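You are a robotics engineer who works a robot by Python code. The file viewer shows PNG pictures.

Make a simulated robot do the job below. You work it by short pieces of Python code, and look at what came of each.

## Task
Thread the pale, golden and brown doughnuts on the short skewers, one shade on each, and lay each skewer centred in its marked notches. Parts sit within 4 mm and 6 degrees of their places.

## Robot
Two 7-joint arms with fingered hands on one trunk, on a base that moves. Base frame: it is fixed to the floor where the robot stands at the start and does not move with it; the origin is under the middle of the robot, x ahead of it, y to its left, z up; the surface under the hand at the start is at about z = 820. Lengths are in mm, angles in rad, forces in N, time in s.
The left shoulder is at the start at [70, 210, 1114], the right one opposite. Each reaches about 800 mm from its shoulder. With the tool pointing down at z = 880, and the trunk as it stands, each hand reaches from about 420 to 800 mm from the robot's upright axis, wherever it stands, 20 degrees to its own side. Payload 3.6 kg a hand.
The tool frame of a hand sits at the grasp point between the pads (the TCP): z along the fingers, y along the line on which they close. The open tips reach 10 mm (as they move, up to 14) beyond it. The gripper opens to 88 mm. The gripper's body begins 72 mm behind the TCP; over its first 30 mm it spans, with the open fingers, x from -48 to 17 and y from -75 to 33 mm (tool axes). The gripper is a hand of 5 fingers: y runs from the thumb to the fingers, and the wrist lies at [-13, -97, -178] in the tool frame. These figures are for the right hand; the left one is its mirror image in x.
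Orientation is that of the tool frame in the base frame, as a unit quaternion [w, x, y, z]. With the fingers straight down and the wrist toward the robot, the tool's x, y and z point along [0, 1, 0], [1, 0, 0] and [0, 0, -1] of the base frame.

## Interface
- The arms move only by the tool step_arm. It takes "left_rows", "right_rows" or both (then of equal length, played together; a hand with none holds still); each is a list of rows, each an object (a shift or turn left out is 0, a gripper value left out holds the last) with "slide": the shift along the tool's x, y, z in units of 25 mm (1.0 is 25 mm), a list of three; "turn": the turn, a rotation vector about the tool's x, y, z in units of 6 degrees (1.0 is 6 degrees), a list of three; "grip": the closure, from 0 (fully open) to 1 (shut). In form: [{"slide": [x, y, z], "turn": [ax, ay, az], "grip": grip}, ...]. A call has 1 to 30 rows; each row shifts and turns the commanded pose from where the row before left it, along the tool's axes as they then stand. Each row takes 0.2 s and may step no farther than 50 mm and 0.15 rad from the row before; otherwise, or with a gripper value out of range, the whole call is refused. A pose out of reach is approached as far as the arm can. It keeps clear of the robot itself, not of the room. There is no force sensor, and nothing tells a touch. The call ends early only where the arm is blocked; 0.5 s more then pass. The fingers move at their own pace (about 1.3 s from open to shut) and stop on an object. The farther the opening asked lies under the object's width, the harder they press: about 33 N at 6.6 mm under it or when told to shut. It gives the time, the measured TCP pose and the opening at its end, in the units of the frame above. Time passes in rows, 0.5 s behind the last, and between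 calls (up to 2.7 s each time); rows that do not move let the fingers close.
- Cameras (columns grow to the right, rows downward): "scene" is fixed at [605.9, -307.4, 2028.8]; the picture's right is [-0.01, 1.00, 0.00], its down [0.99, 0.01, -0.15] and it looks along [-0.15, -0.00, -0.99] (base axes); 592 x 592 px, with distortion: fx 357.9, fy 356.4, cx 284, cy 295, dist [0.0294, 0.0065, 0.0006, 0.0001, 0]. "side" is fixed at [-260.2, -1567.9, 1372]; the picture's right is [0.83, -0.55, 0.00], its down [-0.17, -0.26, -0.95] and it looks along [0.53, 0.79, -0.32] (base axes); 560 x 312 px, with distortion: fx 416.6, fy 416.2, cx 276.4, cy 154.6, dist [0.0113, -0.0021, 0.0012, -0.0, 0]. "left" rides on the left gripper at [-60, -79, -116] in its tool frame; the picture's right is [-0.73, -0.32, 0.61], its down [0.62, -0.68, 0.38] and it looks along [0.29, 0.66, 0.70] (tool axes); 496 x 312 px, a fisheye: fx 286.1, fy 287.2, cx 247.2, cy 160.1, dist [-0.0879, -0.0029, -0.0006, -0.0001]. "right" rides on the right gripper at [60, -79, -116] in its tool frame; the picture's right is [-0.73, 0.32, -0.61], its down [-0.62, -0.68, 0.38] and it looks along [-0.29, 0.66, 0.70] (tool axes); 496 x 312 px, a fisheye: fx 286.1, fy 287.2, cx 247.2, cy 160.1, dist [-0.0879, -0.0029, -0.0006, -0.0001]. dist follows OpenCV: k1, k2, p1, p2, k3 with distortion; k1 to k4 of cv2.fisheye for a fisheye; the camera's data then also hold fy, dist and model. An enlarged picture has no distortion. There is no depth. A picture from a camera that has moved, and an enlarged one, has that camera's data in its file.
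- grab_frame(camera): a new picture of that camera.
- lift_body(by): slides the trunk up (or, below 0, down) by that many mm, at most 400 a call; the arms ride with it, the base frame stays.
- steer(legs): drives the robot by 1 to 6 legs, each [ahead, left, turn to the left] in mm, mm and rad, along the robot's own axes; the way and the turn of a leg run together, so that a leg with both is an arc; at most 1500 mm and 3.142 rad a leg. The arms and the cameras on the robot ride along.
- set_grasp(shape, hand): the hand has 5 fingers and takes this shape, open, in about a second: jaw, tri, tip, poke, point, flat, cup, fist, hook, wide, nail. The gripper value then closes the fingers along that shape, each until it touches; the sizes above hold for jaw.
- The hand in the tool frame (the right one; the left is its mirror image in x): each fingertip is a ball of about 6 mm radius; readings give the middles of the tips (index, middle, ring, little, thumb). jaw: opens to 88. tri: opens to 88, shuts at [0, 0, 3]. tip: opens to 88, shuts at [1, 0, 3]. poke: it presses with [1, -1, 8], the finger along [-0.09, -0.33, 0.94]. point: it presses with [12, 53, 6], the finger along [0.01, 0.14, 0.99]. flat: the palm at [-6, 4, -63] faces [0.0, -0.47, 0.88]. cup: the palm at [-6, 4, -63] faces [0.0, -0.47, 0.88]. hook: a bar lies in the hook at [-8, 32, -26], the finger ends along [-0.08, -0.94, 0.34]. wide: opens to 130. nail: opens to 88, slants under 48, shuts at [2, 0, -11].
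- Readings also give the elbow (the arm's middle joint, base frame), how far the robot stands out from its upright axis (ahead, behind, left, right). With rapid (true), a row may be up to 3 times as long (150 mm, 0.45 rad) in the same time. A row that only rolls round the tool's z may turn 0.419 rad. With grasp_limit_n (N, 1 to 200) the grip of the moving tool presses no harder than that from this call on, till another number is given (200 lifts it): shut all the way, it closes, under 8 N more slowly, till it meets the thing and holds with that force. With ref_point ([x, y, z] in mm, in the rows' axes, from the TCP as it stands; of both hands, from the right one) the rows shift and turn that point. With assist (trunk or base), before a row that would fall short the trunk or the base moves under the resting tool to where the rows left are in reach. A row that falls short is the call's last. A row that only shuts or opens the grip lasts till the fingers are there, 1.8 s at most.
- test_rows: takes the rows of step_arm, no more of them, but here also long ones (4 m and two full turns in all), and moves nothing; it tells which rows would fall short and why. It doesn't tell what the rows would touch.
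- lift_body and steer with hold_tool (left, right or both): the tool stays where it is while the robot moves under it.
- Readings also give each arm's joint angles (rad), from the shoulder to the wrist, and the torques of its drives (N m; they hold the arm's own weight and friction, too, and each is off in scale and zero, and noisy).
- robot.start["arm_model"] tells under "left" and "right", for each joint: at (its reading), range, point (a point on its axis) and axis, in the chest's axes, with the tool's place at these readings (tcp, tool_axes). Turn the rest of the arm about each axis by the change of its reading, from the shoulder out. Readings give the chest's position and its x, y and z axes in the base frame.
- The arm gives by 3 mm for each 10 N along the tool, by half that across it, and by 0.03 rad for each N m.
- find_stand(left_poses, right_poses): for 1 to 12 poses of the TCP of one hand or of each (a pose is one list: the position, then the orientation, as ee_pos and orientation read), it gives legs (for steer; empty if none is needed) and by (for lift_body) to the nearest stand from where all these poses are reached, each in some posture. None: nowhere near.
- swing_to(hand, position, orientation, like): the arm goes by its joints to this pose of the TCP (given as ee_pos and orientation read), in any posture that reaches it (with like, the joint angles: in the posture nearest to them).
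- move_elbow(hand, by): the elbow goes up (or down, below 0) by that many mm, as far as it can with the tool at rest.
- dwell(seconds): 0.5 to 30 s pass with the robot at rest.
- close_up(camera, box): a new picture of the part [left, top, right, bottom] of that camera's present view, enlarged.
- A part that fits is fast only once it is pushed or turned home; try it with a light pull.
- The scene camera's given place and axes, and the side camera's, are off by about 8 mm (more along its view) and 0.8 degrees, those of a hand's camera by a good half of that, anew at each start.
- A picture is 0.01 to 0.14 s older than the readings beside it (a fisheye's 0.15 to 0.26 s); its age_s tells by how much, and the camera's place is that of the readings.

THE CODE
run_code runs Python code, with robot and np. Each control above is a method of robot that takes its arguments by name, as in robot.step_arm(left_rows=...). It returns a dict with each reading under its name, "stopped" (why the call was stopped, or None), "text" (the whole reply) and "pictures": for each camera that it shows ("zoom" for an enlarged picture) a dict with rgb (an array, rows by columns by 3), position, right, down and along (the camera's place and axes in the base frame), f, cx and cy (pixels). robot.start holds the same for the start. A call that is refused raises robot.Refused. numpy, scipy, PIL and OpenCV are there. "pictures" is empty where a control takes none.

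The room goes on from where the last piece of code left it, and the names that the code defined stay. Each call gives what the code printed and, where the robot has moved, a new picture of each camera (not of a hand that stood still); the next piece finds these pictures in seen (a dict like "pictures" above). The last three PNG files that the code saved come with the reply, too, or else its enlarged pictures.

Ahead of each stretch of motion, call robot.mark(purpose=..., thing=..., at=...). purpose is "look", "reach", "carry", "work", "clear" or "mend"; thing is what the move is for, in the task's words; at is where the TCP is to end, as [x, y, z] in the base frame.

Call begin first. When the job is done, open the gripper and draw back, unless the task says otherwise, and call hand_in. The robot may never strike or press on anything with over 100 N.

Request:
begin()

```text
The code runs in /workdir/runs/start0.
time_s: 0.0
left_ee_pos: [558.1, 114.9, 1053.9]
left_orientation: [0.0, 0.707, 0.707, 0.0]
left_opening: 87.7
left_shape: jaw
left_fingertips: [[-5.3, 50.0, 2.3], [8.9, 49.0, 2.9], [23.4, 50.3, -0.1], [35.5, 49.3, -15.5], [-0.3, -49.9, 0.5]]
left_joint angles: [1.878, 0.674, -1.593, 1.808, 1.257, -1.41, 1.164]
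left_joint torques: [13.24, -0.79, 5.75, -1.11, -0.44, 0.31, -0.02]
left_elbow: [315.3, 379.4, 1191.4]
right_ee_pos: [453.4, -329.8, 1084.1]
right_orientation: [0.0, 0.707, 0.707, 0.0]
right_opening: 87.6
right_shape: jaw
right_fingertips: [[5.1, 49.3, 1.2], [-8.8, 49.9, 2.6], [-23.0, 50.9, -0.3], [-35.8, 47.9, -15.6], [-0.3, -49.7, 1.5]]
right_joint angles: [0.044, 2.121, 0.159, 2.103, 1.752, -0.92, 0.684]
right_joint torques: [5.01, 8.07, 4.97, -2.74, -0.03, 0.33, 0.07]
right_elbow: [89.3, -469.5, 1280.0]
trunk travel left (down, up): [-650.0, 290.0]
robot x, y, heading: [0.8, 3.0, 0.0]
stands out: [622.0, 267.0, 441.0, 548.0]
chest position: [2.3, 0.4, 1115.0]
chest axes: [[1.0, 0.0, -0.0012], [0.0, 1.0, 0.0003], [0.0012, -0.0003, 1.0]]
at 0 s; pictures: scene, right, left, side
```

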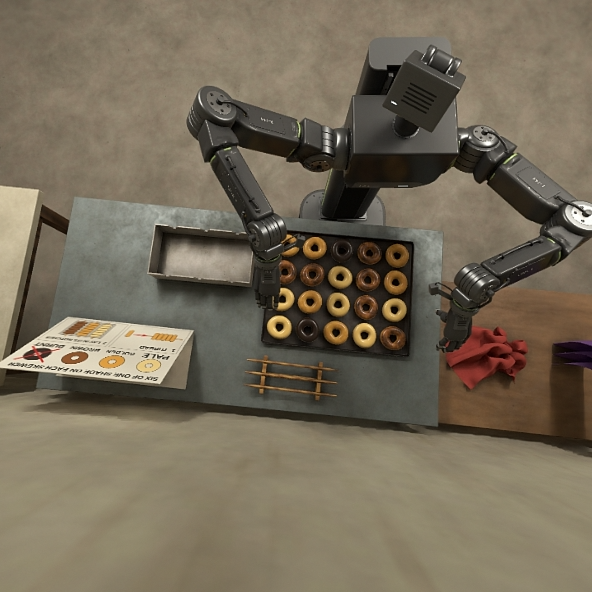

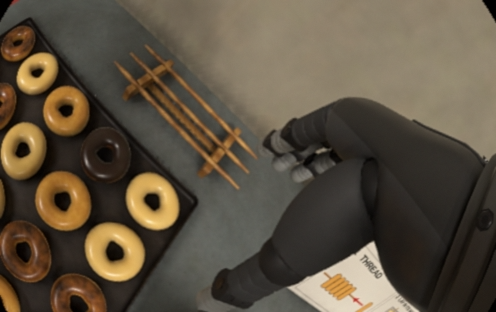

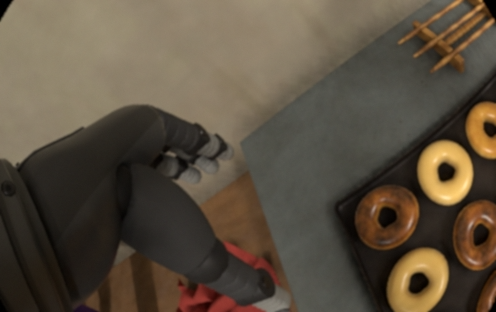

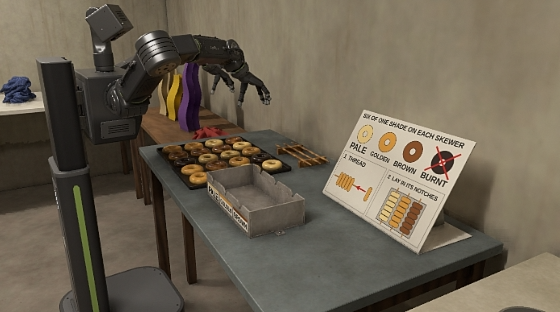

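```python
import cv2, json
from PIL import Image
print(robot.start.keys())
print(robot.start['arm_model'])
for k,v in robot.start['pictures'].items():
    print(k,{a:b for a,b in v.items() if a!='rgb'})
def cu(cam,box,name):
    r=robot.close_up(camera=cam,box=box)
    p=r['pictures']['zoom']
    Image.fromarray(p['rgb']).save(name+'.png')
    print(name,p['rgb'].shape,{a:b for a,b in p.items() if a!='rgb'})
    return p
Z={}
Z['sign']=cu('side',[315,100,485,260],'sign')
Z['box_side']=cu('side',[195,150,315,245],'box_side')
Z['tray']=cu('scene',[250,220,430,400],'tray')
```

```text
dict_keys(['stopped', 'text', 'time_s', 'left_ee_pos', 'left_orientation', 'left_opening', 'left_shape', 'left_fingertips', 'left_joint angles', 'left_joint torques', 'left_elbow', 'right_ee_pos', 'right_orientation', 'right_opening', 'right_shape', 'right_fingertips', 'right_joint angles', 'right_joint torques', 'right_elbow', 'trunk travel left (down, up)', 'robot x, y, heading', 'stands out', 'chest position', 'chest axes', 'pictures', 'arm_model'])
{'left': {'at': [1.87885, 0.6737, -1.59349, 1.80816, 1.25611, -1.41005, 1.16361], 'range': [[-1.15192, 2.96706], [-0.40143, 2.56563], [-2.56563, 2.56563], [0.03491, 2.51327], [-2.86234, 2.86234], [-1.41372, 1.41372], [-3.00197, 3.00197]], 'point': [[68.7, 142.7, -0.7], [68.7, 210.7, -0.8], [137.2, 268.1, 21.1], [314.6, 379.3, 77.0], [377.9, 307.2, 94.9], [458.9, 127.8, 116.3], [492.1, 127.8, 72.4]], 'axis': [[0.0, -1.0, 0.0003], [-0.3043, 0.0003, 0.9526], [-0.7445, -0.624, -0.2376], [0.2907, 0.0174, -0.9567], [-0.4092, 0.9061, -0.1079], [-0.7325, -0.3967, -0.5533], [-0.6026, -0.0004, 0.798]], 'slides': [False, False, False, False, False, False, False], 'tcp': [556.0, 115.2, -61.4], 'tool_axes': [[-0.0008, 1.0, 0.0], [1.0, 0.0008, 0.001], [0.001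, 0.0, -1.0]]}, 'right': {'at': [0.04311, 2.12145, 0.15848, 2.1026, 1.75266, -0.91996, 0.68469], 'range': [[-1.15192, 2.96706], [-0.40143, 2.56563], [-2.56563, 2.56563], [0.03491, 2.51327], [-2.86234, 2.86234], [-1.41372, 1.41372], [-3.00197, 3.00197]], 'point': [[68.7, -142.0, -0.7], [68.7, -209.9, -0.6], [66.6, -288.3, 47.5], [90.1, -468.9, 165.0], [183.9, -442.2, 170.3], [353.6, -342.5, 148.2], [386.7, -342.5, 104.3]], 'axis': [[0.0, -1.0, 0.0003], [-0.999, 0.0, -0.0443], [-0.0232, -0.8521, 0.5229], [-0.1949, 0.5169, 0.8336], [0.8569, 0.5032, -0.1117], [0.5046, -0.7746, 0.3813], [0.603, 0.0001, -0.7977]], 'slides': [False, False, False, False, False, False, False], 'tcp': [450.7, -329.9, -29.5], 'tool_axes': [[-0.0001, 1.0, 0.0], [1.0, 0.0001, 0.0015], [0.0015, 0.0, -1.0]]}}
scene {'position': array([ 605.9, -307.4, 2028.8]), 'right': array([-0.0105,  0.9999,  0.    ]), 'down': array([ 0.9881,  0.0104, -0.1532]), 'along': array([-0.1532, -0.0016, -0.9882]), 'f': 357.9, 'cx': 284.0, 'cy': 295.0, 'fy': 356.4, 'dist': array([0.0294, 0.0065, 0.0006, 0.0001, 0.    ]), 'model': 'radial', 'age_s': 0.045}
right {'position': array([ 374.8, -270.7, 1202.5]), 'right': array([ 0.3234, -0.725 ,  0.6081]), 'down': array([-0.681 , -0.6245, -0.3824]), 'along': array([ 0.6571, -0.2905, -0.6956]), 'f': 286.1, 'cx': 247.2, 'cy': 160.1, 'fy': 287.2, 'dist': array([-0.0879, -0.0029, -0.0006, -0.0001]), 'model': 'fisheye', 'age_s': 0.228}
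left {'position': array([ 480. ,   54. , 1170.1]), 'right': array([-0.3239, -0.7263, -0.6061]), 'down': array([-0.6826,  0.6231, -0.382 ]), 'along': array([ 0.6551,  0.2901, -0.6976]), 'f': 286.1, 'cx': 247.2, 'cy': 160.1, 'fy': 287.2, 'dist': array([-0.0879, -0.0029, -0.0006, -0.0001]), 'model': 'fisheye', 'age_s': 0.224}
side {'position': array([ -260.2, -1567.9,  1372. ]), 'right': array([ 0.8324, -0.5542,  0.    ]), 'down': array([-0.1747, -0.2623, -0.949 ]), 'along': array([ 0.526 ,  0.79  , -0.3151]), 'f': 416.6, 'cx': 276.4, 'cy': 154.6, 'fy': 416.2, 'dist': array([ 0.0113, -0.0021,  0.0012, -0.    ,  0.    ]), 'model': 'radial', 'age_s': 0.026}
sign (312, 560, 3) {'position': array([ -260.2, -1567.9,  1372. ]), 'right': array([ 0.8324, -0.5542,  0.    ]), 'down': array([-0.1747, -0.2623, -0.949 ]), 'along': array([ 0.526 ,  0.79  , -0.3151]), 'f': 812.2, 'cx': 39.5, 'cy': 106.4, 'age_s': 0.026}
box_side (312, 560, 3) {'position': array([ -260.2, -1567.9,  1372. ]), 'right': array([ 0.8324, -0.5542,  0.    ]), 'down': array([-0.1747, -0.2623, -0.949 ]), 'along': array([ 0.526 ,  0.79  , -0.3151]), 'f': 1368.3, 'cx': 350.1, 'cy': 14.9, 'age_s': 0.026}
tray (592, 592, 3) {'position': array([ 605.9, -307.4, 2028.8]), 'right': array([-0.0105,  0.9999,  0.    ]), 'down': array([ 0.9881,  0.0104, -0.1532]), 'along': array([-0.1532, -0.0016, -0.9882]), 'f': 1175.2, 'cx': 113.4, 'cy': 246.8, 'age_s': 0.045}
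at 0 s; pictures: sign.png, box_side.png, tray.png
```

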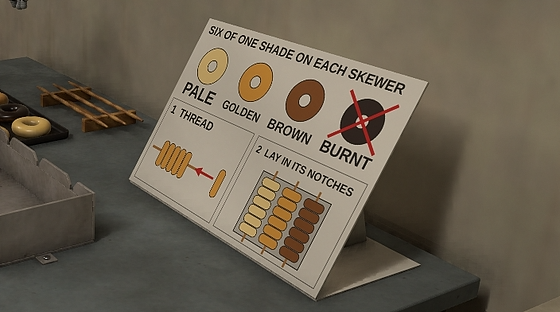

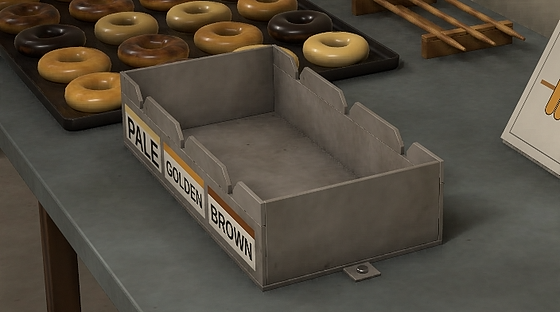

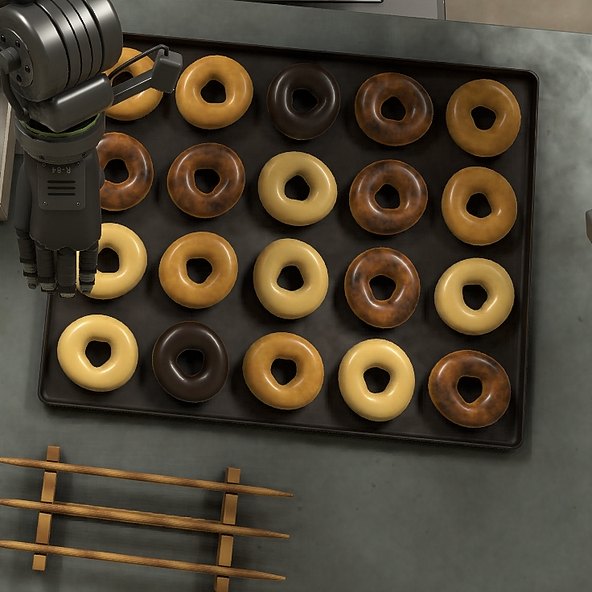

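```python
Z['skew']=cu('scene',[240,330,340,430],'skew')
Z['box']=cu('scene',[140,195,270,325],'box')
Z['skew_side']=cu('side',[255,125,345,180],'skew_side')
```

```text
skew (592, 592, 3) {'position': array([ 605.9, -307.4, 2028.8]), 'right': array([-0.0105,  0.9999,  0.    ]), 'down': array([ 0.9881,  0.0104, -0.1532]), 'along': array([-0.1532, -0.0016, -0.9882]), 'f': 2120.4, 'cx': 260.4, 'cy': -207.5, 'age_s': 0.045}
box (592, 592, 3) {'position': array([ 605.9, -307.4, 2028.8]), 'right': array([-0.0105,  0.9999,  0.    ]), 'down': array([ 0.9881,  0.0104, -0.1532]), 'along': array([-0.1532, -0.0016, -0.9882]), 'f': 1625.7, 'cx': 653.1, 'cy': 455.3, 'age_s': 0.045}
skew_side (312, 560, 3) {'position': array([ -260.2, -1567.9,  1372. ]), 'right': array([ 0.8324, -0.5542,  0.    ]), 'down': array([-0.1747, -0.2623, -0.949 ]), 'along': array([ 0.526 ,  0.79  , -0.3151]), 'f': 2360.5, 'cx': 146.3, 'cy': 167.7, 'age_s': 0.026}
at 0 s; pictures: skew.png, box.png, skew_side.png
```

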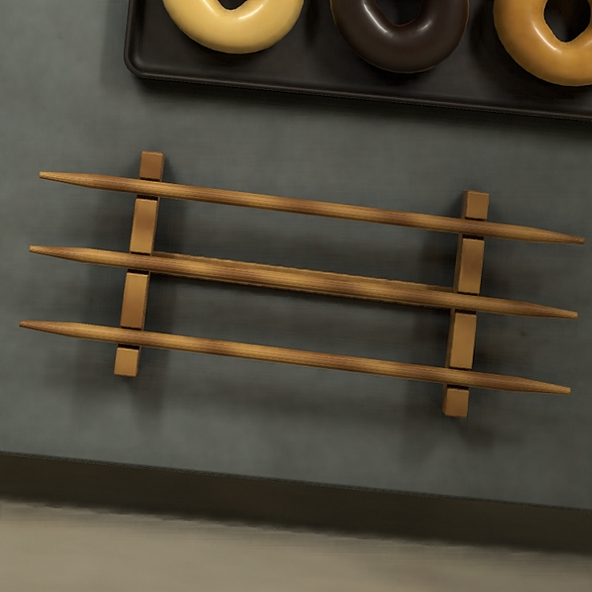

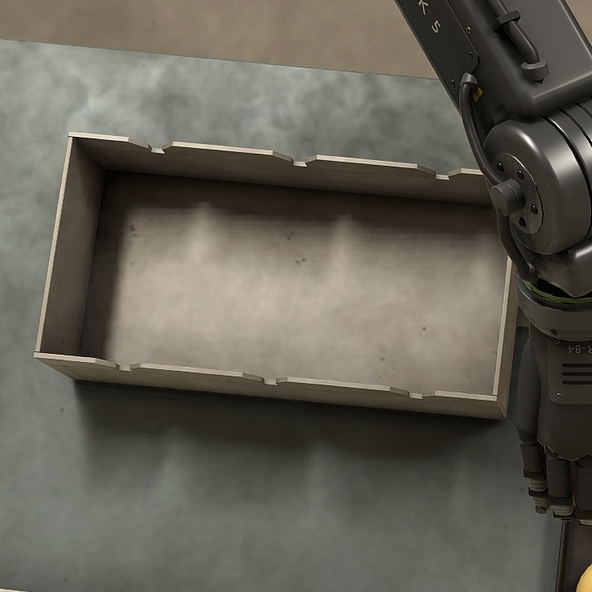

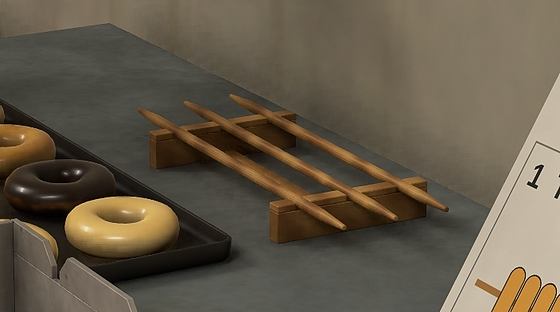

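```python
from scipy.spatial.transform import Rotation as Rot
from scipy.optimize import least_squares
np.set_printoptions(precision=3,suppress=True,linewidth=160)
def axes(c):
    R=np.array([c['right'],c['down'],c['along']],float)
    u,s,vt=np.linalg.svd(R); return u@vt
def ray(c,uv):
    uv=np.array(uv,float).reshape(-1,1,2)
    K=np.array([[c['f'],0,c['cx']],[0,c.get('fy',c['f']),c['cy']],[0,0,1]])
    m=c.get('model')
    if m=='fisheye': n=cv2.fisheye.undistortPoints(uv,K,np.array(c['dist'],float))
    elif m=='radial': n=cv2.undistortPoints(uv,K,np.array(c['dist'],float))
    else: n=cv2.undistortPoints(uv,K,None)
    n=n.reshape(-1,2); d=np.c_[n,np.ones(len(n))]@axes(c)
    d/=np.linalg.norm(d,axis=1)[:,None]
    return d if len(d)>1 else d[0]
def proj(c,P):
    P=np.array(P,float).reshape(-1,3)
    q=(P-np.array(c['position']))@axes(c).T
    K=np.array([[c['f'],0,c['cx']],[0,c.get('fy',c['f']),c['cy']],[0,0,1]])
    m=c.get('model')
    if m=='fisheye': uv,_=cv2.fisheye.projectPoints(q.reshape(-1,1,3),np.zeros(3),np.zeros(3),K,np.array(c['dist'],float))
    elif m=='radial': uv,_=cv2.projectPoints(q,np.zeros(3),np.zeros(3),K,np.array(c['dist'],float))
    else: uv,_=cv2.projectPoints(q,np.zeros(3),np.zeros(3),K,None)
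    uv=uv.reshape(-1,2)
    return uv if len(uv)>1 else uv[0]
def onz(c,uv,z):
    d=np.atleast_2d(ray(c,uv)); p=np.array(c['position'])
    r=p+d*((z-p[2])/d[:,2])[:,None]
    return r if len(r)>1 else r[0]
def tri(obs):
    A=np.zeros((3,3));b=np.zeros(3)
    for c,uv in obs:
        d=ray(c,uv);M=np.eye(3)-np.outer(d,d);A+=M;b+=M@np.array(c['position'])
    X=np.linalg.solve(A,b)
    return X,[round(float(np.linalg.norm(np.cross(X-np.array(c['position']),ray(c,uv)))),1) for c,uv in obs]
Z['r_skew']=cu('right',[95,30,285,200],'r_skew')
Z['r_tray']=cu('right',[0,130,220,312],'r_tray')
Z['l_skew']=cu('left',[380,0,496,90],'l_skew')
for a,b in [((39,175),(138,110)),((585,241),(345,228))]: pass
print(onz(Z['skew'],[(39,175),(585,241),(30,249),(578,315),(20,324),(571,390)],850))
print(tri([(Z['skew'],(39,175)),(Z['skew_side'],(346,228))]),tri([(Z['skew'],(585,241)),(Z['skew_side'],(138,110))]))
```

```text
r_skew (496, 496, 3) {'position': array([ 374.8, -270.7, 1202.5]), 'right': array([ 0.323, -0.725,  0.608]), 'down': array([-0.681, -0.625, -0.382]), 'along': array([ 0.657, -0.29 , -0.696]), 'f': 595.1, 'cx': 408.6, 'cy': 374.1, 'age_s': 0.228}
r_tray (496, 496, 3) {'position': array([ 374.8, -270.7, 1202.5]), 'right': array([ 0.323, -0.725,  0.608]), 'down': array([-0.681, -0.625, -0.382]), 'along': array([ 0.657, -0.29 , -0.696]), 'f': 214.5, 'cx': 459.8, 'cy': 35.8, 'age_s': 0.228}
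l_skew (496, 496, 3) {'position': array([ 480. ,   54. , 1170.1]), 'right': array([-0.324, -0.726, -0.606]), 'down': array([-0.683,  0.623, -0.382]), 'along': array([ 0.655,  0.29 , -0.698]), 'f': 265.7, 'cx': -74.1, 'cy': 569.7, 'age_s': 0.224}
[[ 636.245 -428.246  850.   ]
 [ 668.502 -129.911  850.   ]
 [ 675.946 -432.094  850.   ]
 [ 707.839 -134.213  850.   ]
 [ 715.766 -436.429  850.   ]
 [ 747.29  -138.476  850.   ]]
(array([ 642.35 , -432.881,  850.406]), [7.7, 7.7]) (array([ 675.755, -134.929,  850.163]), [8.8, 8.8])
at 0 s; pictures: r_skew.png, r_tray.png, l_skew.png
```

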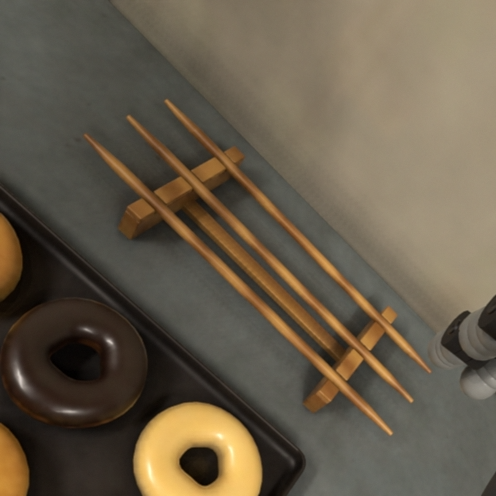

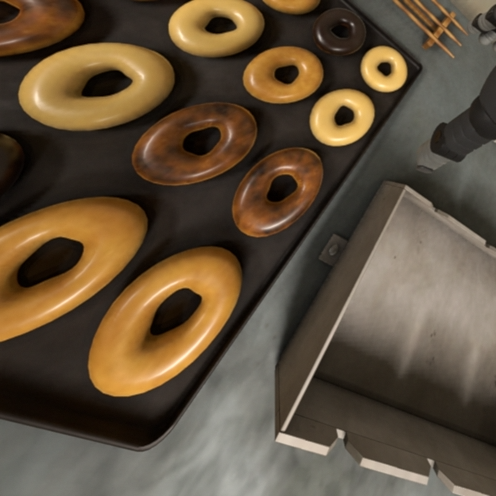

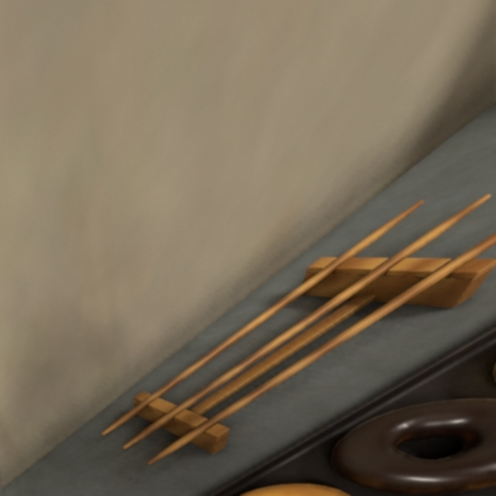

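```python
S0=robot.start
def pose(r,h):
    q=r[h+'_orientation']; return np.array(r[h+'_ee_pos'],float),Rot.from_quat([q[1],q[2],q[3],q[0]]).as_matrix()
def tipsW(r,h):
    p,R=pose(r,h); return p+np.array(r[h+'_fingertips'])@R.T
def show(c,name,pts=None,scale=1,lines=None):
    im=np.ascontiguousarray(c['rgb']).copy()
    if scale!=1: im=cv2.resize(im,None,fx=scale,fy=scale,interpolation=cv2.INTER_CUBIC)
    if pts is not None:
        for i,uv in enumerate(np.atleast_2d(proj(c,pts))):
            u,v=(uv+0.5)*scale-0.5
            if abs(u)<5000 and abs(v)<5000:
                cv2.drawMarker(im,(int(round(u)),int(round(v))),(0,255,0),cv2.MARKER_CROSS,9,1)
    if lines is not None:
        for L in lines:
            uv=(np.atleast_2d(proj(c,L))+0.5)*scale-0.5
            cv2.polylines(im,[np.round(uv*16).astype(np.int32)],False,(0,255,255),1,cv2.LINE_AA,4)
    Image.fromarray(im).save(name+'.png')
def cu(cam,box,name=None,pts=None,scale=1,lines=None):
    r=robot.close_up(camera=cam,box=[int(b) for b in box])
    p=r['pictures']['zoom']
    if name: show(p,name,pts,scale,lines)
    return p
T=np.r_[tipsW(S0,'left'),tipsW(S0,'right')]
Z['hands_side']=cu('side',[195,55,295,115],'hands_side',T,2)
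Z['lh_scene']=cu('scene',[410,265,510,365],'lh_scene',T,1.5)
Z['r_hand']=cu('right',[170,90,400,312],'r_hand',T,1.5)
```

```text
at 0 s; pictures: hands_side.png, lh_scene.png, r_hand.png
```

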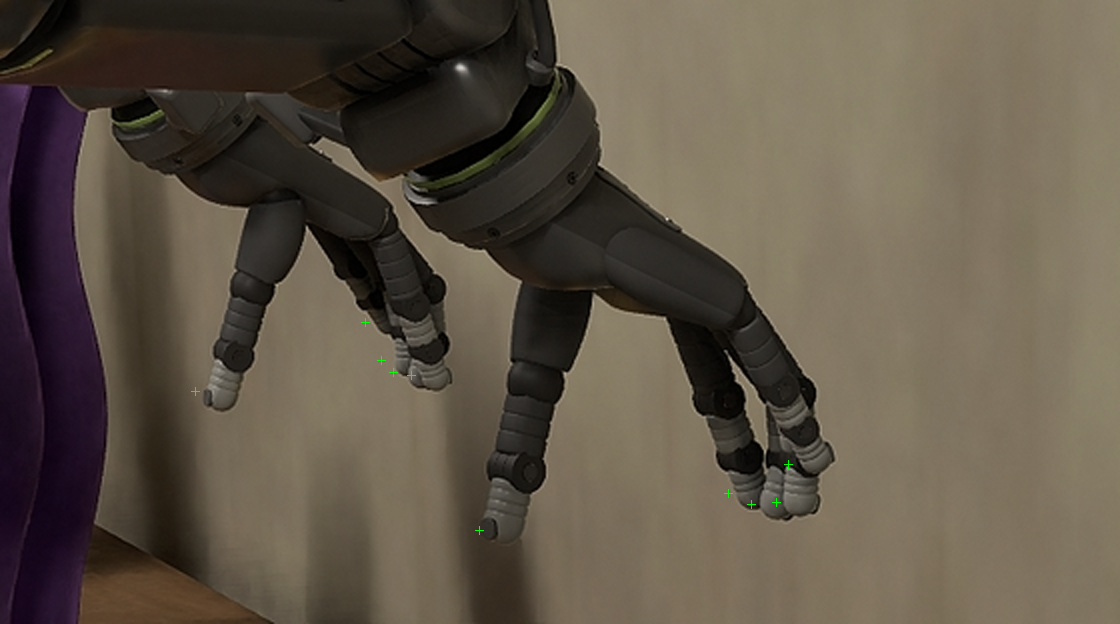

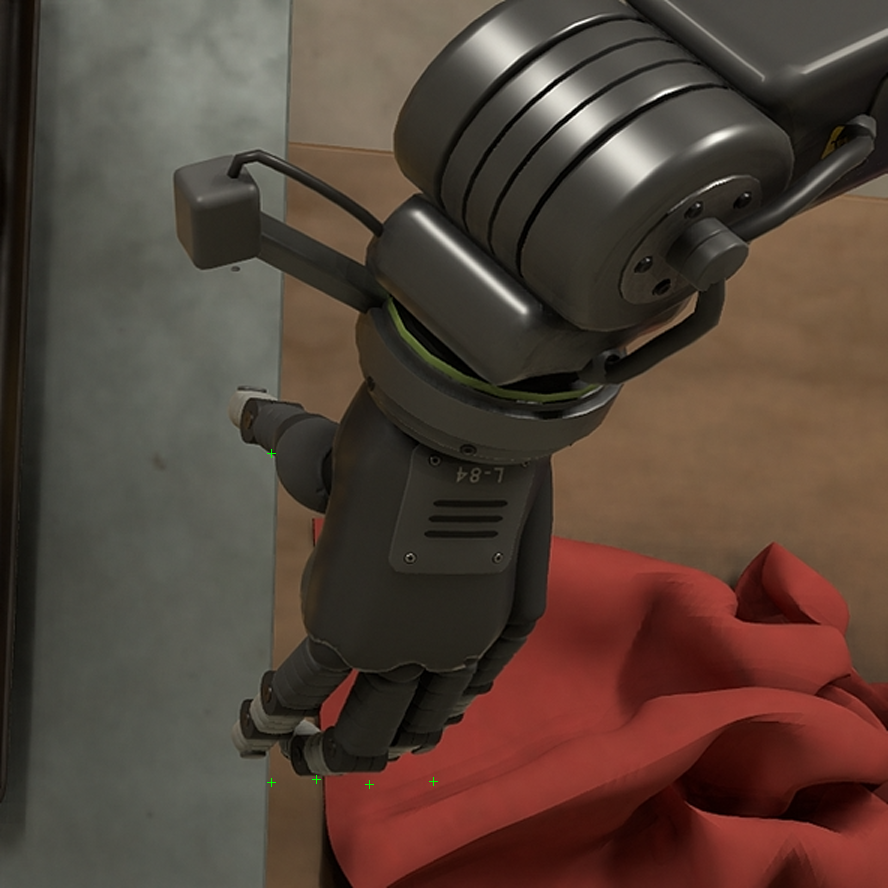

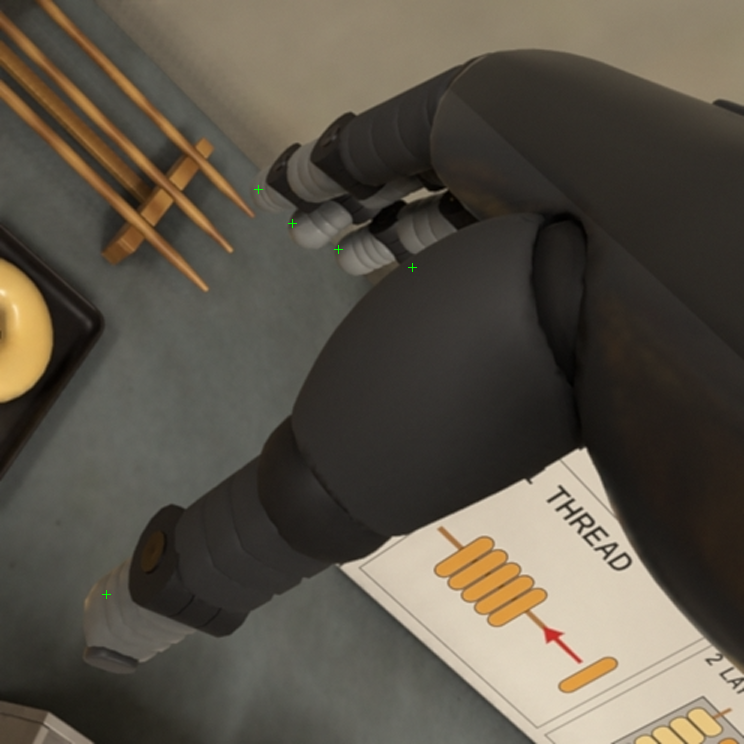

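```python
Z['b1']=cu('scene',[142,218,202,278],'b1',None,1.5)
Z['b2']=cu('scene',[200,228,260,288],'b2',None,1.5)
Z['b3']=cu('side',[200,160,310,240],'b3',None,2)
```

```text
at 0 s; pictures: b1.png, b2.png, b3.png
```

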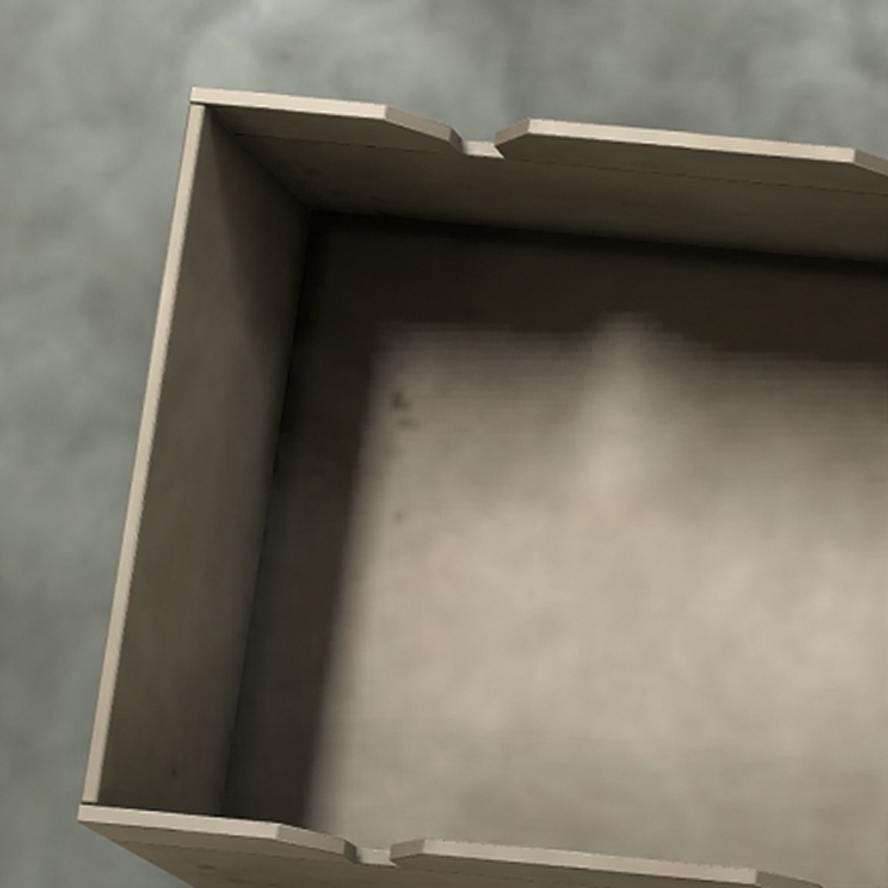

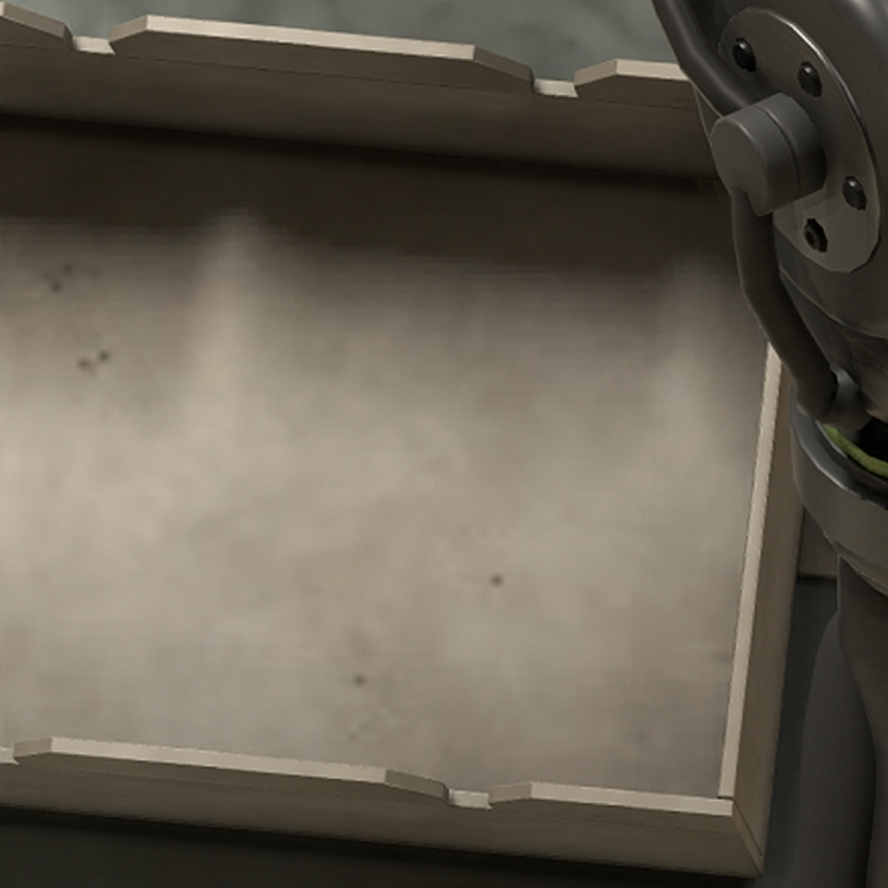

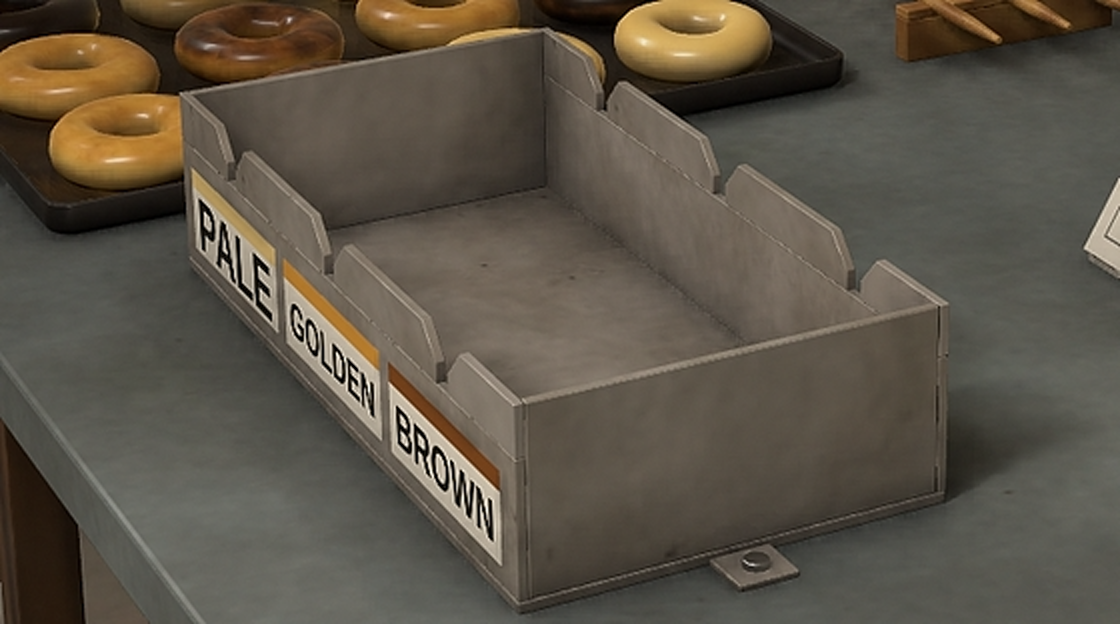

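```python
def us(uv,s): return (np.array(uv,float)+0.5)/s-0.5
OBS=[]  # (point name, cam name, picture, uv, sigma px)
def add(cam,pic,d,s=1,sig=1.0):
    for k,uv in d.items(): OBS.append((k,cam,Z[pic],us(uv,s),sig))
add('scene','skew',dict(Am=(39,175),Ap=(585,241),Bm=(30,249),Bp=(578,315),Cm=(20,324),Cp=(571,390)))
add('side','skew_side',dict(Am=(346,228),Ap=(138,110),Bm=(397,219),Bp=(184,102),Cm=(448,210),Cp=(230,95)),sig=1.5)
add('right','r_skew',dict(Am=(392,434),Ap=(85,135),Bm=(412,402),Bp=(128,117),Cm=(430,372),Cp=(166,100)))
add('left','l_skew',dict(Am=(150,463),Bm=(124,448),Bp=(489,196),Cm=(102,434),Cp=(423,202)))
add('scene','b1',dict(NR=(191,87),FR=(78,820),NBn=(484,148),FBn=(373,856)),1.5,1.5)
add('scene','b2',dict(FL=(731,815),NGn=(94,45),NPn=(556,88),FPn=(470,799)),1.5,1.5)
add('side','b3',dict(NR=(514,404),FR=(949,303),FL=(552,29),NL=(180,94),NRb=(520,613),FRb=(945,501)),2,1.0)
add('right','r_tray',dict(NL=(276,440),FL=(405,184)),1,1.5)
KN={}
tl=tipsW(S0,'left');tr=tipsW(S0,'right')
KN.update(lth=tl[4],lix=tl[0],rth=tr[4],rix=tr[0],rmid=tr[1],rring=tr[2],rlit=tr[3])
add('side','hands_side',dict(lth=(221,396),rth=(505,524),rix=(743,492),rmid=(777,502),rring=(801,499),rlit=(815,457)),2,2.5)
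add('scene','lh_scene',dict(lth=(247,409),lix=(250,738)),1.5,4)
def corr(c,x):
    c2=dict(c); R=Rot.from_rotvec(x[3:6]).as_matrix(); A=axes(c)@R.T
    c2['position']=np.array(c['position'])+x[:3]; c2['right'],c2['down'],c2['along']=A; return c2
cams=['scene','side','right','left']
names=sorted({o[0] for o in OBS if o[0] not in KN})
X0=[]
for n in names:
    ob=[(o[2],o[3]) for o in OBS if o[0]==n]
    X0.append(tri(ob)[0] if len(ob)>1 else onz(ob[0][0],ob[0][1],820 if n.endswith('b') else 880))
X0=np.array(X0)
def res(x):
    C={c:x[6*i:6*i+6] for i,c in enumerate(cams)}
    P=dict(zip(names,x[24:].reshape(-1,3)));P.update(KN)
    r=[]
    for n,c,pic,uv,sg in OBS: r+=list((proj(corr(pic,C[c]),P[n])-uv)/sg)
    for c in cams:
        k=1 if c in('scene','side') else 0.55
        r+=list(C[c][:3]/(6*k))+list(C[c][3:]/(0.009*k))
    zs=[P[n][2] for n in ['Am','Ap','Bm','Bp','Cm','Cp']]; r+=list((np.array(zs)-np.mean(zs))/0.3)
    zs=[P[n][2] for n in ['NR','FR','FL','NL']]; r+=list((np.array(zs)-np.mean(zs))/0.3)
    r+=list((P['NRb']-P['NR'])[:2]/0.5)+list((P['FRb']-P['FR'])[:2]/0.5)+[(P['NRb'][2]-P['FRb'][2])/0.5]
    r+=list((P['NR']+P['FL']-P['NL']-P['FR'])/0.5)
    for n in ['NBn','FBn','NGn','NPn','FPn']: r.append((P[n][2]-(P['NR'][2]-20))/1)
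    return np.array(r)
sol=least_squares(res,np.r_[np.zeros(24),X0.ravel()],x_scale=np.r_[np.tile([1,1,1,.001,.001,.001],4),np.ones(X0.size)])
CC={c:sol.x[6*i:6*i+6] for i,c in enumerate(cams)}
P=dict(zip(names,sol.x[24:].reshape(-1,3)))
print(sol.cost,CC)
for n in names: print(n,P[n])
print([ (o[0],o[1],np.round(sol.fun[2*i:2*i+2],1)) for i,o in enumerate(OBS) if np.abs(sol.fun[2*i:2*i+2]).max()>1.5])
for a,b in [('Am','Ap'),('Bm','Bp'),('Cm','Cp'),('NR','FR'),('NL','FL'),('NR','NL'),('FR','FL'),('NBn','FBn'),('NPn','FPn'),('NBn','NGn'),('NGn','NPn'),('Am','Bm')]:
    d=P[b]-P[a]; print(a,b,np.linalg.norm(d).round(1),np.degrees(np.arctan2(d[1],d[0])).round(2))
```

```text
33088.989209669184 {'scene': array([  57.743,   69.625, -112.433,    0.007,    0.028,    0.141]), 'side': array([231.943,  89.674, -90.21 ,   0.013,  -0.078,   0.141]), 'right': array([39.198, 46.984, -9.511, -0.011, -0.021,  0.127]), 'left': array([ 214.772, -277.062, -254.038,   -0.693,    0.056,   -0.488])}
Am [ 697.417 -330.683  885.025]
Ap [666.412 -71.779 891.922]
Bm [ 712.853 -331.299  889.074]
Bp [711.618 -70.534 895.414]
Cm [ 732.379 -335.848  891.801]
Cp [710.38  -71.927 899.463]
FBn [ 470.013 -605.795  883.091]
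FL [ 459.043 -359.636  905.318]
FPn [ 459.243 -415.336  883.091]
FR [ 475.258 -655.158  904.871]
FRb [ 475.615 -654.592  836.355]
NBn [ 320.297 -614.43   883.091]
NGn [ 315.06  -519.428  883.091]
NL [ 303.858 -372.67   903.877]
NPn [ 309.631 -424.259  883.091]
NR [ 320.806 -668.703  903.091]
NRb [ 321.186 -669.669  834.904]
[('Am', 'scene', array([-1.5, 48.2])), ('Ap', 'scene', array([1.7, 0.3])), ('Bm', 'scene', array([-0.1,  7.1])), ('Bp', 'scene', array([ 0.7, 24.5])), ('Cm', 'scene', array([ -7.3, -27.2])), ('Cp', 'scene', array([  6.4, -53.1])), ('Am', 'side', array([14.7, -6.3])), ('Ap', 'side', array([-1.4, -3.7])), ('Bm', 'side', array([-3.7, -5.7])), ('Bp', 'side', array([ 6.8, -4.1])), ('Cm', 'side', array([-16.3,  -2.7])), ('Cp', 'side', array([-24.1,  -2.9])), ('Am', 'right', array([  6.8, -20. ])), ('Ap', 'right', array([1.5, 2.2])), ('Bm', 'right', array([-0.6, -2.6])), ('Bp', 'right', array([13.8, -6.8])), ('Cm', 'right', array([-2.2, 14.4])), ('Cp', 'right', array([-21.9,   8.1])), ('Am', 'left', array([32. ,  2.8])), ('Bm', 'left', array([ 4.7, -6. ])), ('Bp', 'left', array([-12.4, -16.7])), ('Cm', 'left', array([-28. , -11.9])), ('Cp', 'left', array([22.2,  8.8])), ('NR', 'scene', array([-0.3, -5.4])), ('FR', 'scene', array([ 3.4, -0.7])), ('FL', 'scene', array([2.1, 0.4])), ('NR', 'side', array([ 5.2, -6. ])), ('FR', 'side', array([6. , 4.2])), ('FL', 'side', array([0.3, 7.4])), ('NL', 'side', array([-1.3, -2.4])), ('NRb', 'side', array([-1.6, -3.9])), ('FRb', 'side', array([-0.4,  4. ])), ('NL', 'right', array([ 4.4, -0.1])), ('FL', 'right', array([-2.6,  2.9])), ('lth', 'side', array([18.5,  4.1])), ('rth', 'side', array([-8.4,  2.9])), ('rix', 'side', array([6. , 7.5])), ('rmid', 'side', array([3.4, 8.1])), ('rring', 'side', array([3.4, 8.3])), ('rlit',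 'side', array([3.1, 7.6])), ('lth', 'scene', array([-3.4, 11.3])), ('lix', 'scene', array([-12.2,  17.1]))]
Am Ap 260.8 96.83
Bm Bp 260.8 90.27
Cm Cp 264.9 94.76
NR FR 155.1 5.01
NL FL 155.7 4.8
NR NL 296.5 93.28
FR FL 296.0 93.14
NBn FBn 150.0 3.3
NPn FPn 149.9 3.41
NBn NGn 95.1 93.16
NGn NPn 95.3 93.27
Am Bm 16.0 -2.29
at 0 s; pictures: none, as the robot has not moved
```

```python
OBS=[o for o in OBS if o[1]!='left']
add('left','l_skew',dict(Ap=(150,463),Bp=(124,448),Bm=(489,196),Cp=(102,434),Cm=(423,202)))
X0=[]
for n in names:
    ob=[(o[2],o[3]) for o in OBS if o[0]==n]
    X0.append(tri(ob)[0] if len(ob)>1 else onz(ob[0][0],ob[0][1],820 if n.endswith('b') else 880))
X0=np.array(X0)
sol=least_squares(res,np.r_[np.zeros(24),X0.ravel()],x_scale=np.r_[np.tile([1,1,1,.001,.001,.001],4),np.ones(X0.size)])
CC={c:sol.x[6*i:6*i+6] for i,c in enumerate(cams)}
P=dict(zip(names,sol.x[24:].reshape(-1,3)))
print(sol.cost,CC)
for n in names: print(n,P[n])
print([ (o[0],o[1],np.round(sol.fun[2*i:2*i+2],1)) for i,o in enumerate(OBS) if np.abs(sol.fun[2*i:2*i+2]).max()>1.5])
for a,b in [('Am','Ap'),('Bm','Bp'),('Cm','Cp'),('NR','FR'),('NL','FL'),('NR','NL'),('FR','FL'),('NBn','FBn'),('NPn','FPn'),('NBn','NGn'),('NGn','NPn'),('Am','Bm')]:
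    d=P[b]-P[a]; print(a,b,np.linalg.norm(d).round(1),np.degrees(np.arctan2(d[1],d[0])).round(2))
```

```text
12.9680589071066 {'scene': array([ 3.261,  0.491,  0.952,  0.004, -0.008, -0.005]), 'side': array([-2.971, -3.093, -2.451,  0.003,  0.001,  0.005]), 'right': array([ 1.997,  1.126, -4.548,  0.004, -0.001,  0.003]), 'left': array([-0.037, -1.253,  0.063, -0.002, -0.   , -0.002])}
Am [ 648.696 -423.491  845.494]
Ap [ 682.262 -123.918  845.493]
Bm [ 688.459 -427.682  845.453]
Bp [ 722.12  -128.141  845.467]
Cm [ 728.464 -432.125  845.425]
Cp [ 762.166 -132.432  845.534]
FBn [ 378.8   -684.407  877.602]
FL [ 404.873 -414.363  897.518]
FPn [ 397.752 -473.846  877.602]
FR [ 375.234 -742.374  897.596]
FRb [ 375.16  -742.354  820.494]
NBn [ 215.448 -667.872  877.602]
NGn [ 225.02  -563.399  877.602]
NL [ 237.778 -399.47   897.552]
NPn [ 234.409 -458.739  877.602]
NR [ 208.341 -727.42   897.602]
NRb [ 208.368 -727.399  820.551]
[('FL', 'side', array([-1.8, -0.5])), ('rix', 'side', array([ 1.8, -0.2]))]
Am Ap 301.4 83.61
Bm Bp 301.4 83.59
Cm Cp 301.6 83.58
NR FR 167.6 -5.12
NL FL 167.8 -5.09
NR NL 329.3 84.87
FR FL 329.3 84.84
NBn FBn 164.2 -5.78
NPn FPn 164.0 -5.28
NBn NGn 104.9 84.77
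NGn NPn 105.1 84.87
Am Bm 40.0 -6.02
at 0 s; pictures: none, as the robot has not moved
```

```python
def C(cam,pic): return corr(pic,CC[cam])
Z['d_side']=cu('side',[215,140,295,185],'d_side',None,2)
Z['d_side2']=cu('side',[155,138,245,192],'d_side2',None,2)
Z['d_sc']=cu('scene',[318,290,378,350],'d_sc',None,1.5)
```

```text
at 0 s; pictures: d_side.png, d_side2.png, d_sc.png
```

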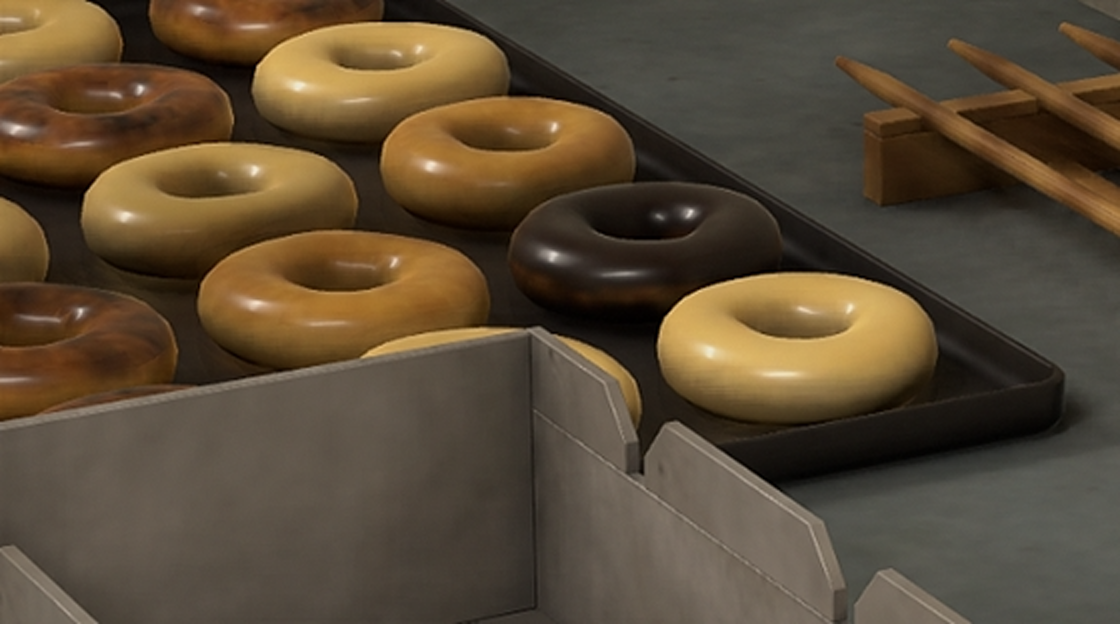

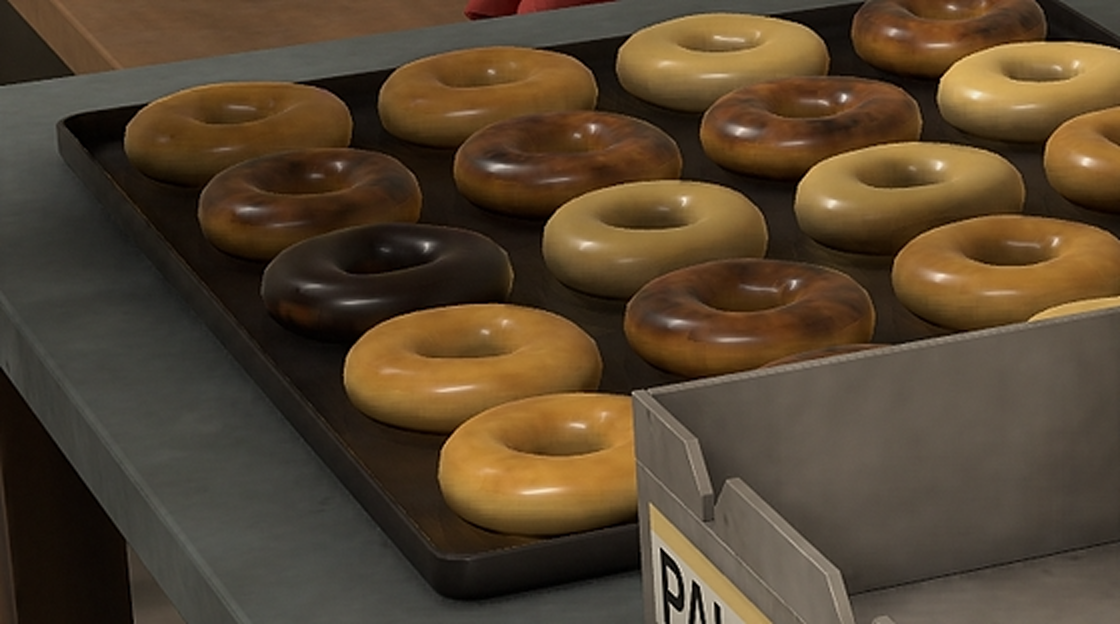

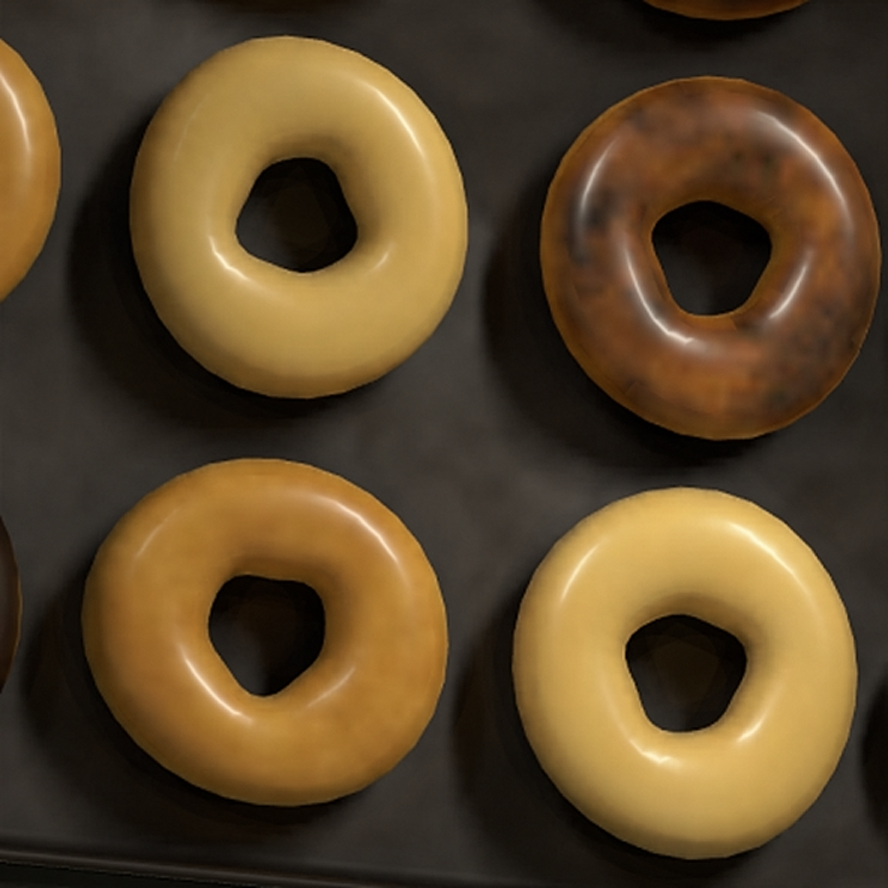

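```python
px={(0,0):(128,82),(0,1):(214,91),(0,2):(304,101),(0,3):(393,109),(0,4):(483,118),
(1,0):(116,171),(1,1):(206,180),(1,2):(297,188),(1,3):(388,196),(1,4):(479,205),
(2,0):(108,260),(2,1):(198,270),(2,2):(291,278),(2,3):(382,287),(2,4):(474,296),
(3,0):(97,353),(3,1):(190,362),(3,2):(283,371),(3,3):(376,379),(3,4):(469,388)}
shade={(0,0):'G',(0,1):'G',(0,2):'X',(0,3):'B',(0,4):'G',(1,0):'B',(1,1):'B',(1,2):'P',(1,3):'B',(1,4):'G',
(2,0):'P',(2,1):'G',(2,2):'P',(2,3):'B',(2,4):'P',(3,0):'P',(3,1):'X',(3,2):'G',(3,3):'P',(3,4):'B'}
from collections import Counter; print(Counter(shade.values()))
SC=C('scene',S0['pictures']['scene'])
D0={k:onz(C('scene',Z['tray']),v,835) for k,v in px.items()}
def warp(c,ctr,z,half=55,res=0.25):
    n=int(2*half/res); g=(np.arange(n)+0.5)*res-half
    XX,YY=np.meshgrid(g,g,indexing='ij')
    Pw=np.c_[XX.ravel()+ctr[0],YY.ravel()+ctr[1],np.full(n*n,z)]
    if c.get('model') is None:
        q=(Pw-c['position'])@axes(c).T; uv=np.c_[c['f']*q[:,0]/q[:,2]+c['cx'],c['f']*q[:,1]/q[:,2]+c['cy']]
    else: uv=proj(c,Pw)
    uv=uv.reshape(n,n,2).astype(np.float32)
    return cv2.remap(c['rgb'],uv[...,0],uv[...,1],cv2.INTER_LINEAR),g
def outline(c,ctr,z=835):
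    im,g=warp(c,ctr,z); f=im.astype(float)
    m=((f[...,0]-f[...,2])>22)|(f[...,0]>120)
    m=cv2.morphologyEx(m.astype(np.uint8),cv2.MORPH_CLOSE,np.ones((5,5)))
    n,lab,st,ce=cv2.connectedComponentsWithStats(m)
    k=1+np.argmax(st[1:,4]); mm=(lab==k).astype(np.uint8)
    cs,hi=cv2.findContours(mm,cv2.RETR_CCOMP,cv2.CHAIN_APPROX_NONE)
    cs=sorted(cs,key=cv2.contourArea,reverse=True)
    out=[np.c_[g[c_[:,0,1]]+ctr[0],g[c_[:,0,0]]+ctr[1]] for c_ in cs[:2]]
    cv2.drawContours(im,cs[:2],-1,(0,255,0),1)
    return out,im
def cen(o):
    M=cv2.moments(o.astype(np.float32)); return np.array([M['m10']/M['m00'],M['m01']/M['m00']]),2*np.sqrt(M['m00']/np.pi)
DO={};tiles={}
for k in px:
    u,v=proj(SC,D0[k])
    p=C('scene',cu('scene',[u-35,v-35,u+35,v+35]))
    o,im=outline(p,D0[k]); tiles[k]=cv2.resize(im,(220,220),interpolation=cv2.INTER_AREA); DO[k]=o
    if len(o)>1:
        (c1,d1),(c2,d2)=cen(o[0]),cen(o[1]); r=np.linalg.norm(o[0]-c1,axis=1); r2=np.linalg.norm(o[1]-c2,axis=1)
        print(k,shade[k],D0[k][:2].round(1),c1.round(1),round(d1,1),(r.min().round(1),r.max().round(1)),'hole',(c2-c1).round(1),round(d2,1),r2.min().round(1))
Image.fromarray(np.vstack([np.hstack([tiles[(i,j)] for j in range(5)]) for i in range(4)])).save('tiles.png')
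```

```text
Counter({'G': 6, 'B': 6, 'P': 6, 'X': 2})
(0, 1) G [ 268.1 -198.2] [ 269.2 -198.4] 80.9 (np.float64(38.6), np.float64(42.7)) hole [ 0.2 -0.1] 25.5 11.3
(0, 3) B [286.3 -11. ] [286.2 -10.8] 80.7 (np.float64(35.9), np.float64(42.4)) hole [-0. -0.] 25.4 10.9
(0, 4) G [295.4  83. ] [294.6  83.5] 81.3 (np.float64(38.8), np.float64(42.5)) hole [ 0.2 -0.3] 25.0 10.5
(1, 0) B [ 354.3 -300.5] [ 353.4 -292.1] 65.9 (np.float64(3.1), np.float64(57.8)) hole [ 4.2 22.7] 7.4 2.2
(1, 1) B [ 363.3 -207.2] [ 363.  -206.9] 80.5 (np.float64(38.3), np.float64(42.3)) hole [-0.   0.1] 26.1 11.6
(1, 2) P [ 371.1 -113. ] [ 371.5 -112.8] 80.6 (np.float64(38.6), np.float64(42.3)) hole [ 0.1 -0.1] 26.0 11.4
(1, 3) B [379.  -18.9] [379.9 -19. ] 80.7 (np.float64(38.3), np.float64(42.7)) hole [ 0.1 -0.1] 25.8 11.6
(1, 4) G [387.9  75.1] [388.5  75.1] 81.2 (np.float64(38.9), np.float64(42.2)) hole [ 0.2 -0.3] 25.2 10.8
(2, 1) G [ 457.3 -216. ] [ 456.8 -215.4] 80.5 (np.float64(38.3), np.float64(42.4)) hole [0.1 0. ] 26.0 11.5
(2, 2) P [ 465.  -120.8] [ 465.3 -121.3] 80.5 (np.float64(38.4), np.float64(42.3)) hole [ 0.1 -0.1] 26.1 11.4
(2, 3) B [473.8 -27.7] [473.8 -27.4] 80.7 (np.float64(38.6), np.float64(42.5)) hole [ 0.  -0.1] 25.8 11.3
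(2, 4) P [482.5  66.2] [482.2  66.6] 80.8 (np.float64(38.2), np.float64(42.7)) hole [ 0.1 -0.2] 25.5 11.4
(3, 0) P [ 542.7 -318.9] [ 542.1 -317.9] 80.4 (np.float64(38.3), np.float64(42.4)) hole [0.1 0.1] 26.0 11.4
(3, 2) G [ 559.9 -130.4] [ 559.3 -129.7] 80.5 (np.float64(38.3), np.float64(42.3)) hole [ 0.  -0.1] 26.1 11.5
(3, 3) P [567.4 -36.4] [567.6 -35.8] 80.6 (np.float64(38.6), np.float64(42.3)) hole [ 0.1 -0.1] 25.8 11.4
(3, 4) B [576.   57.4] [576.2  58. ] 80.7 (np.float64(38.3), np.float64(42.6)) hole [ 0.  -0.1] 25.7 11.4
at 0 s; pictures: tiles.png
```

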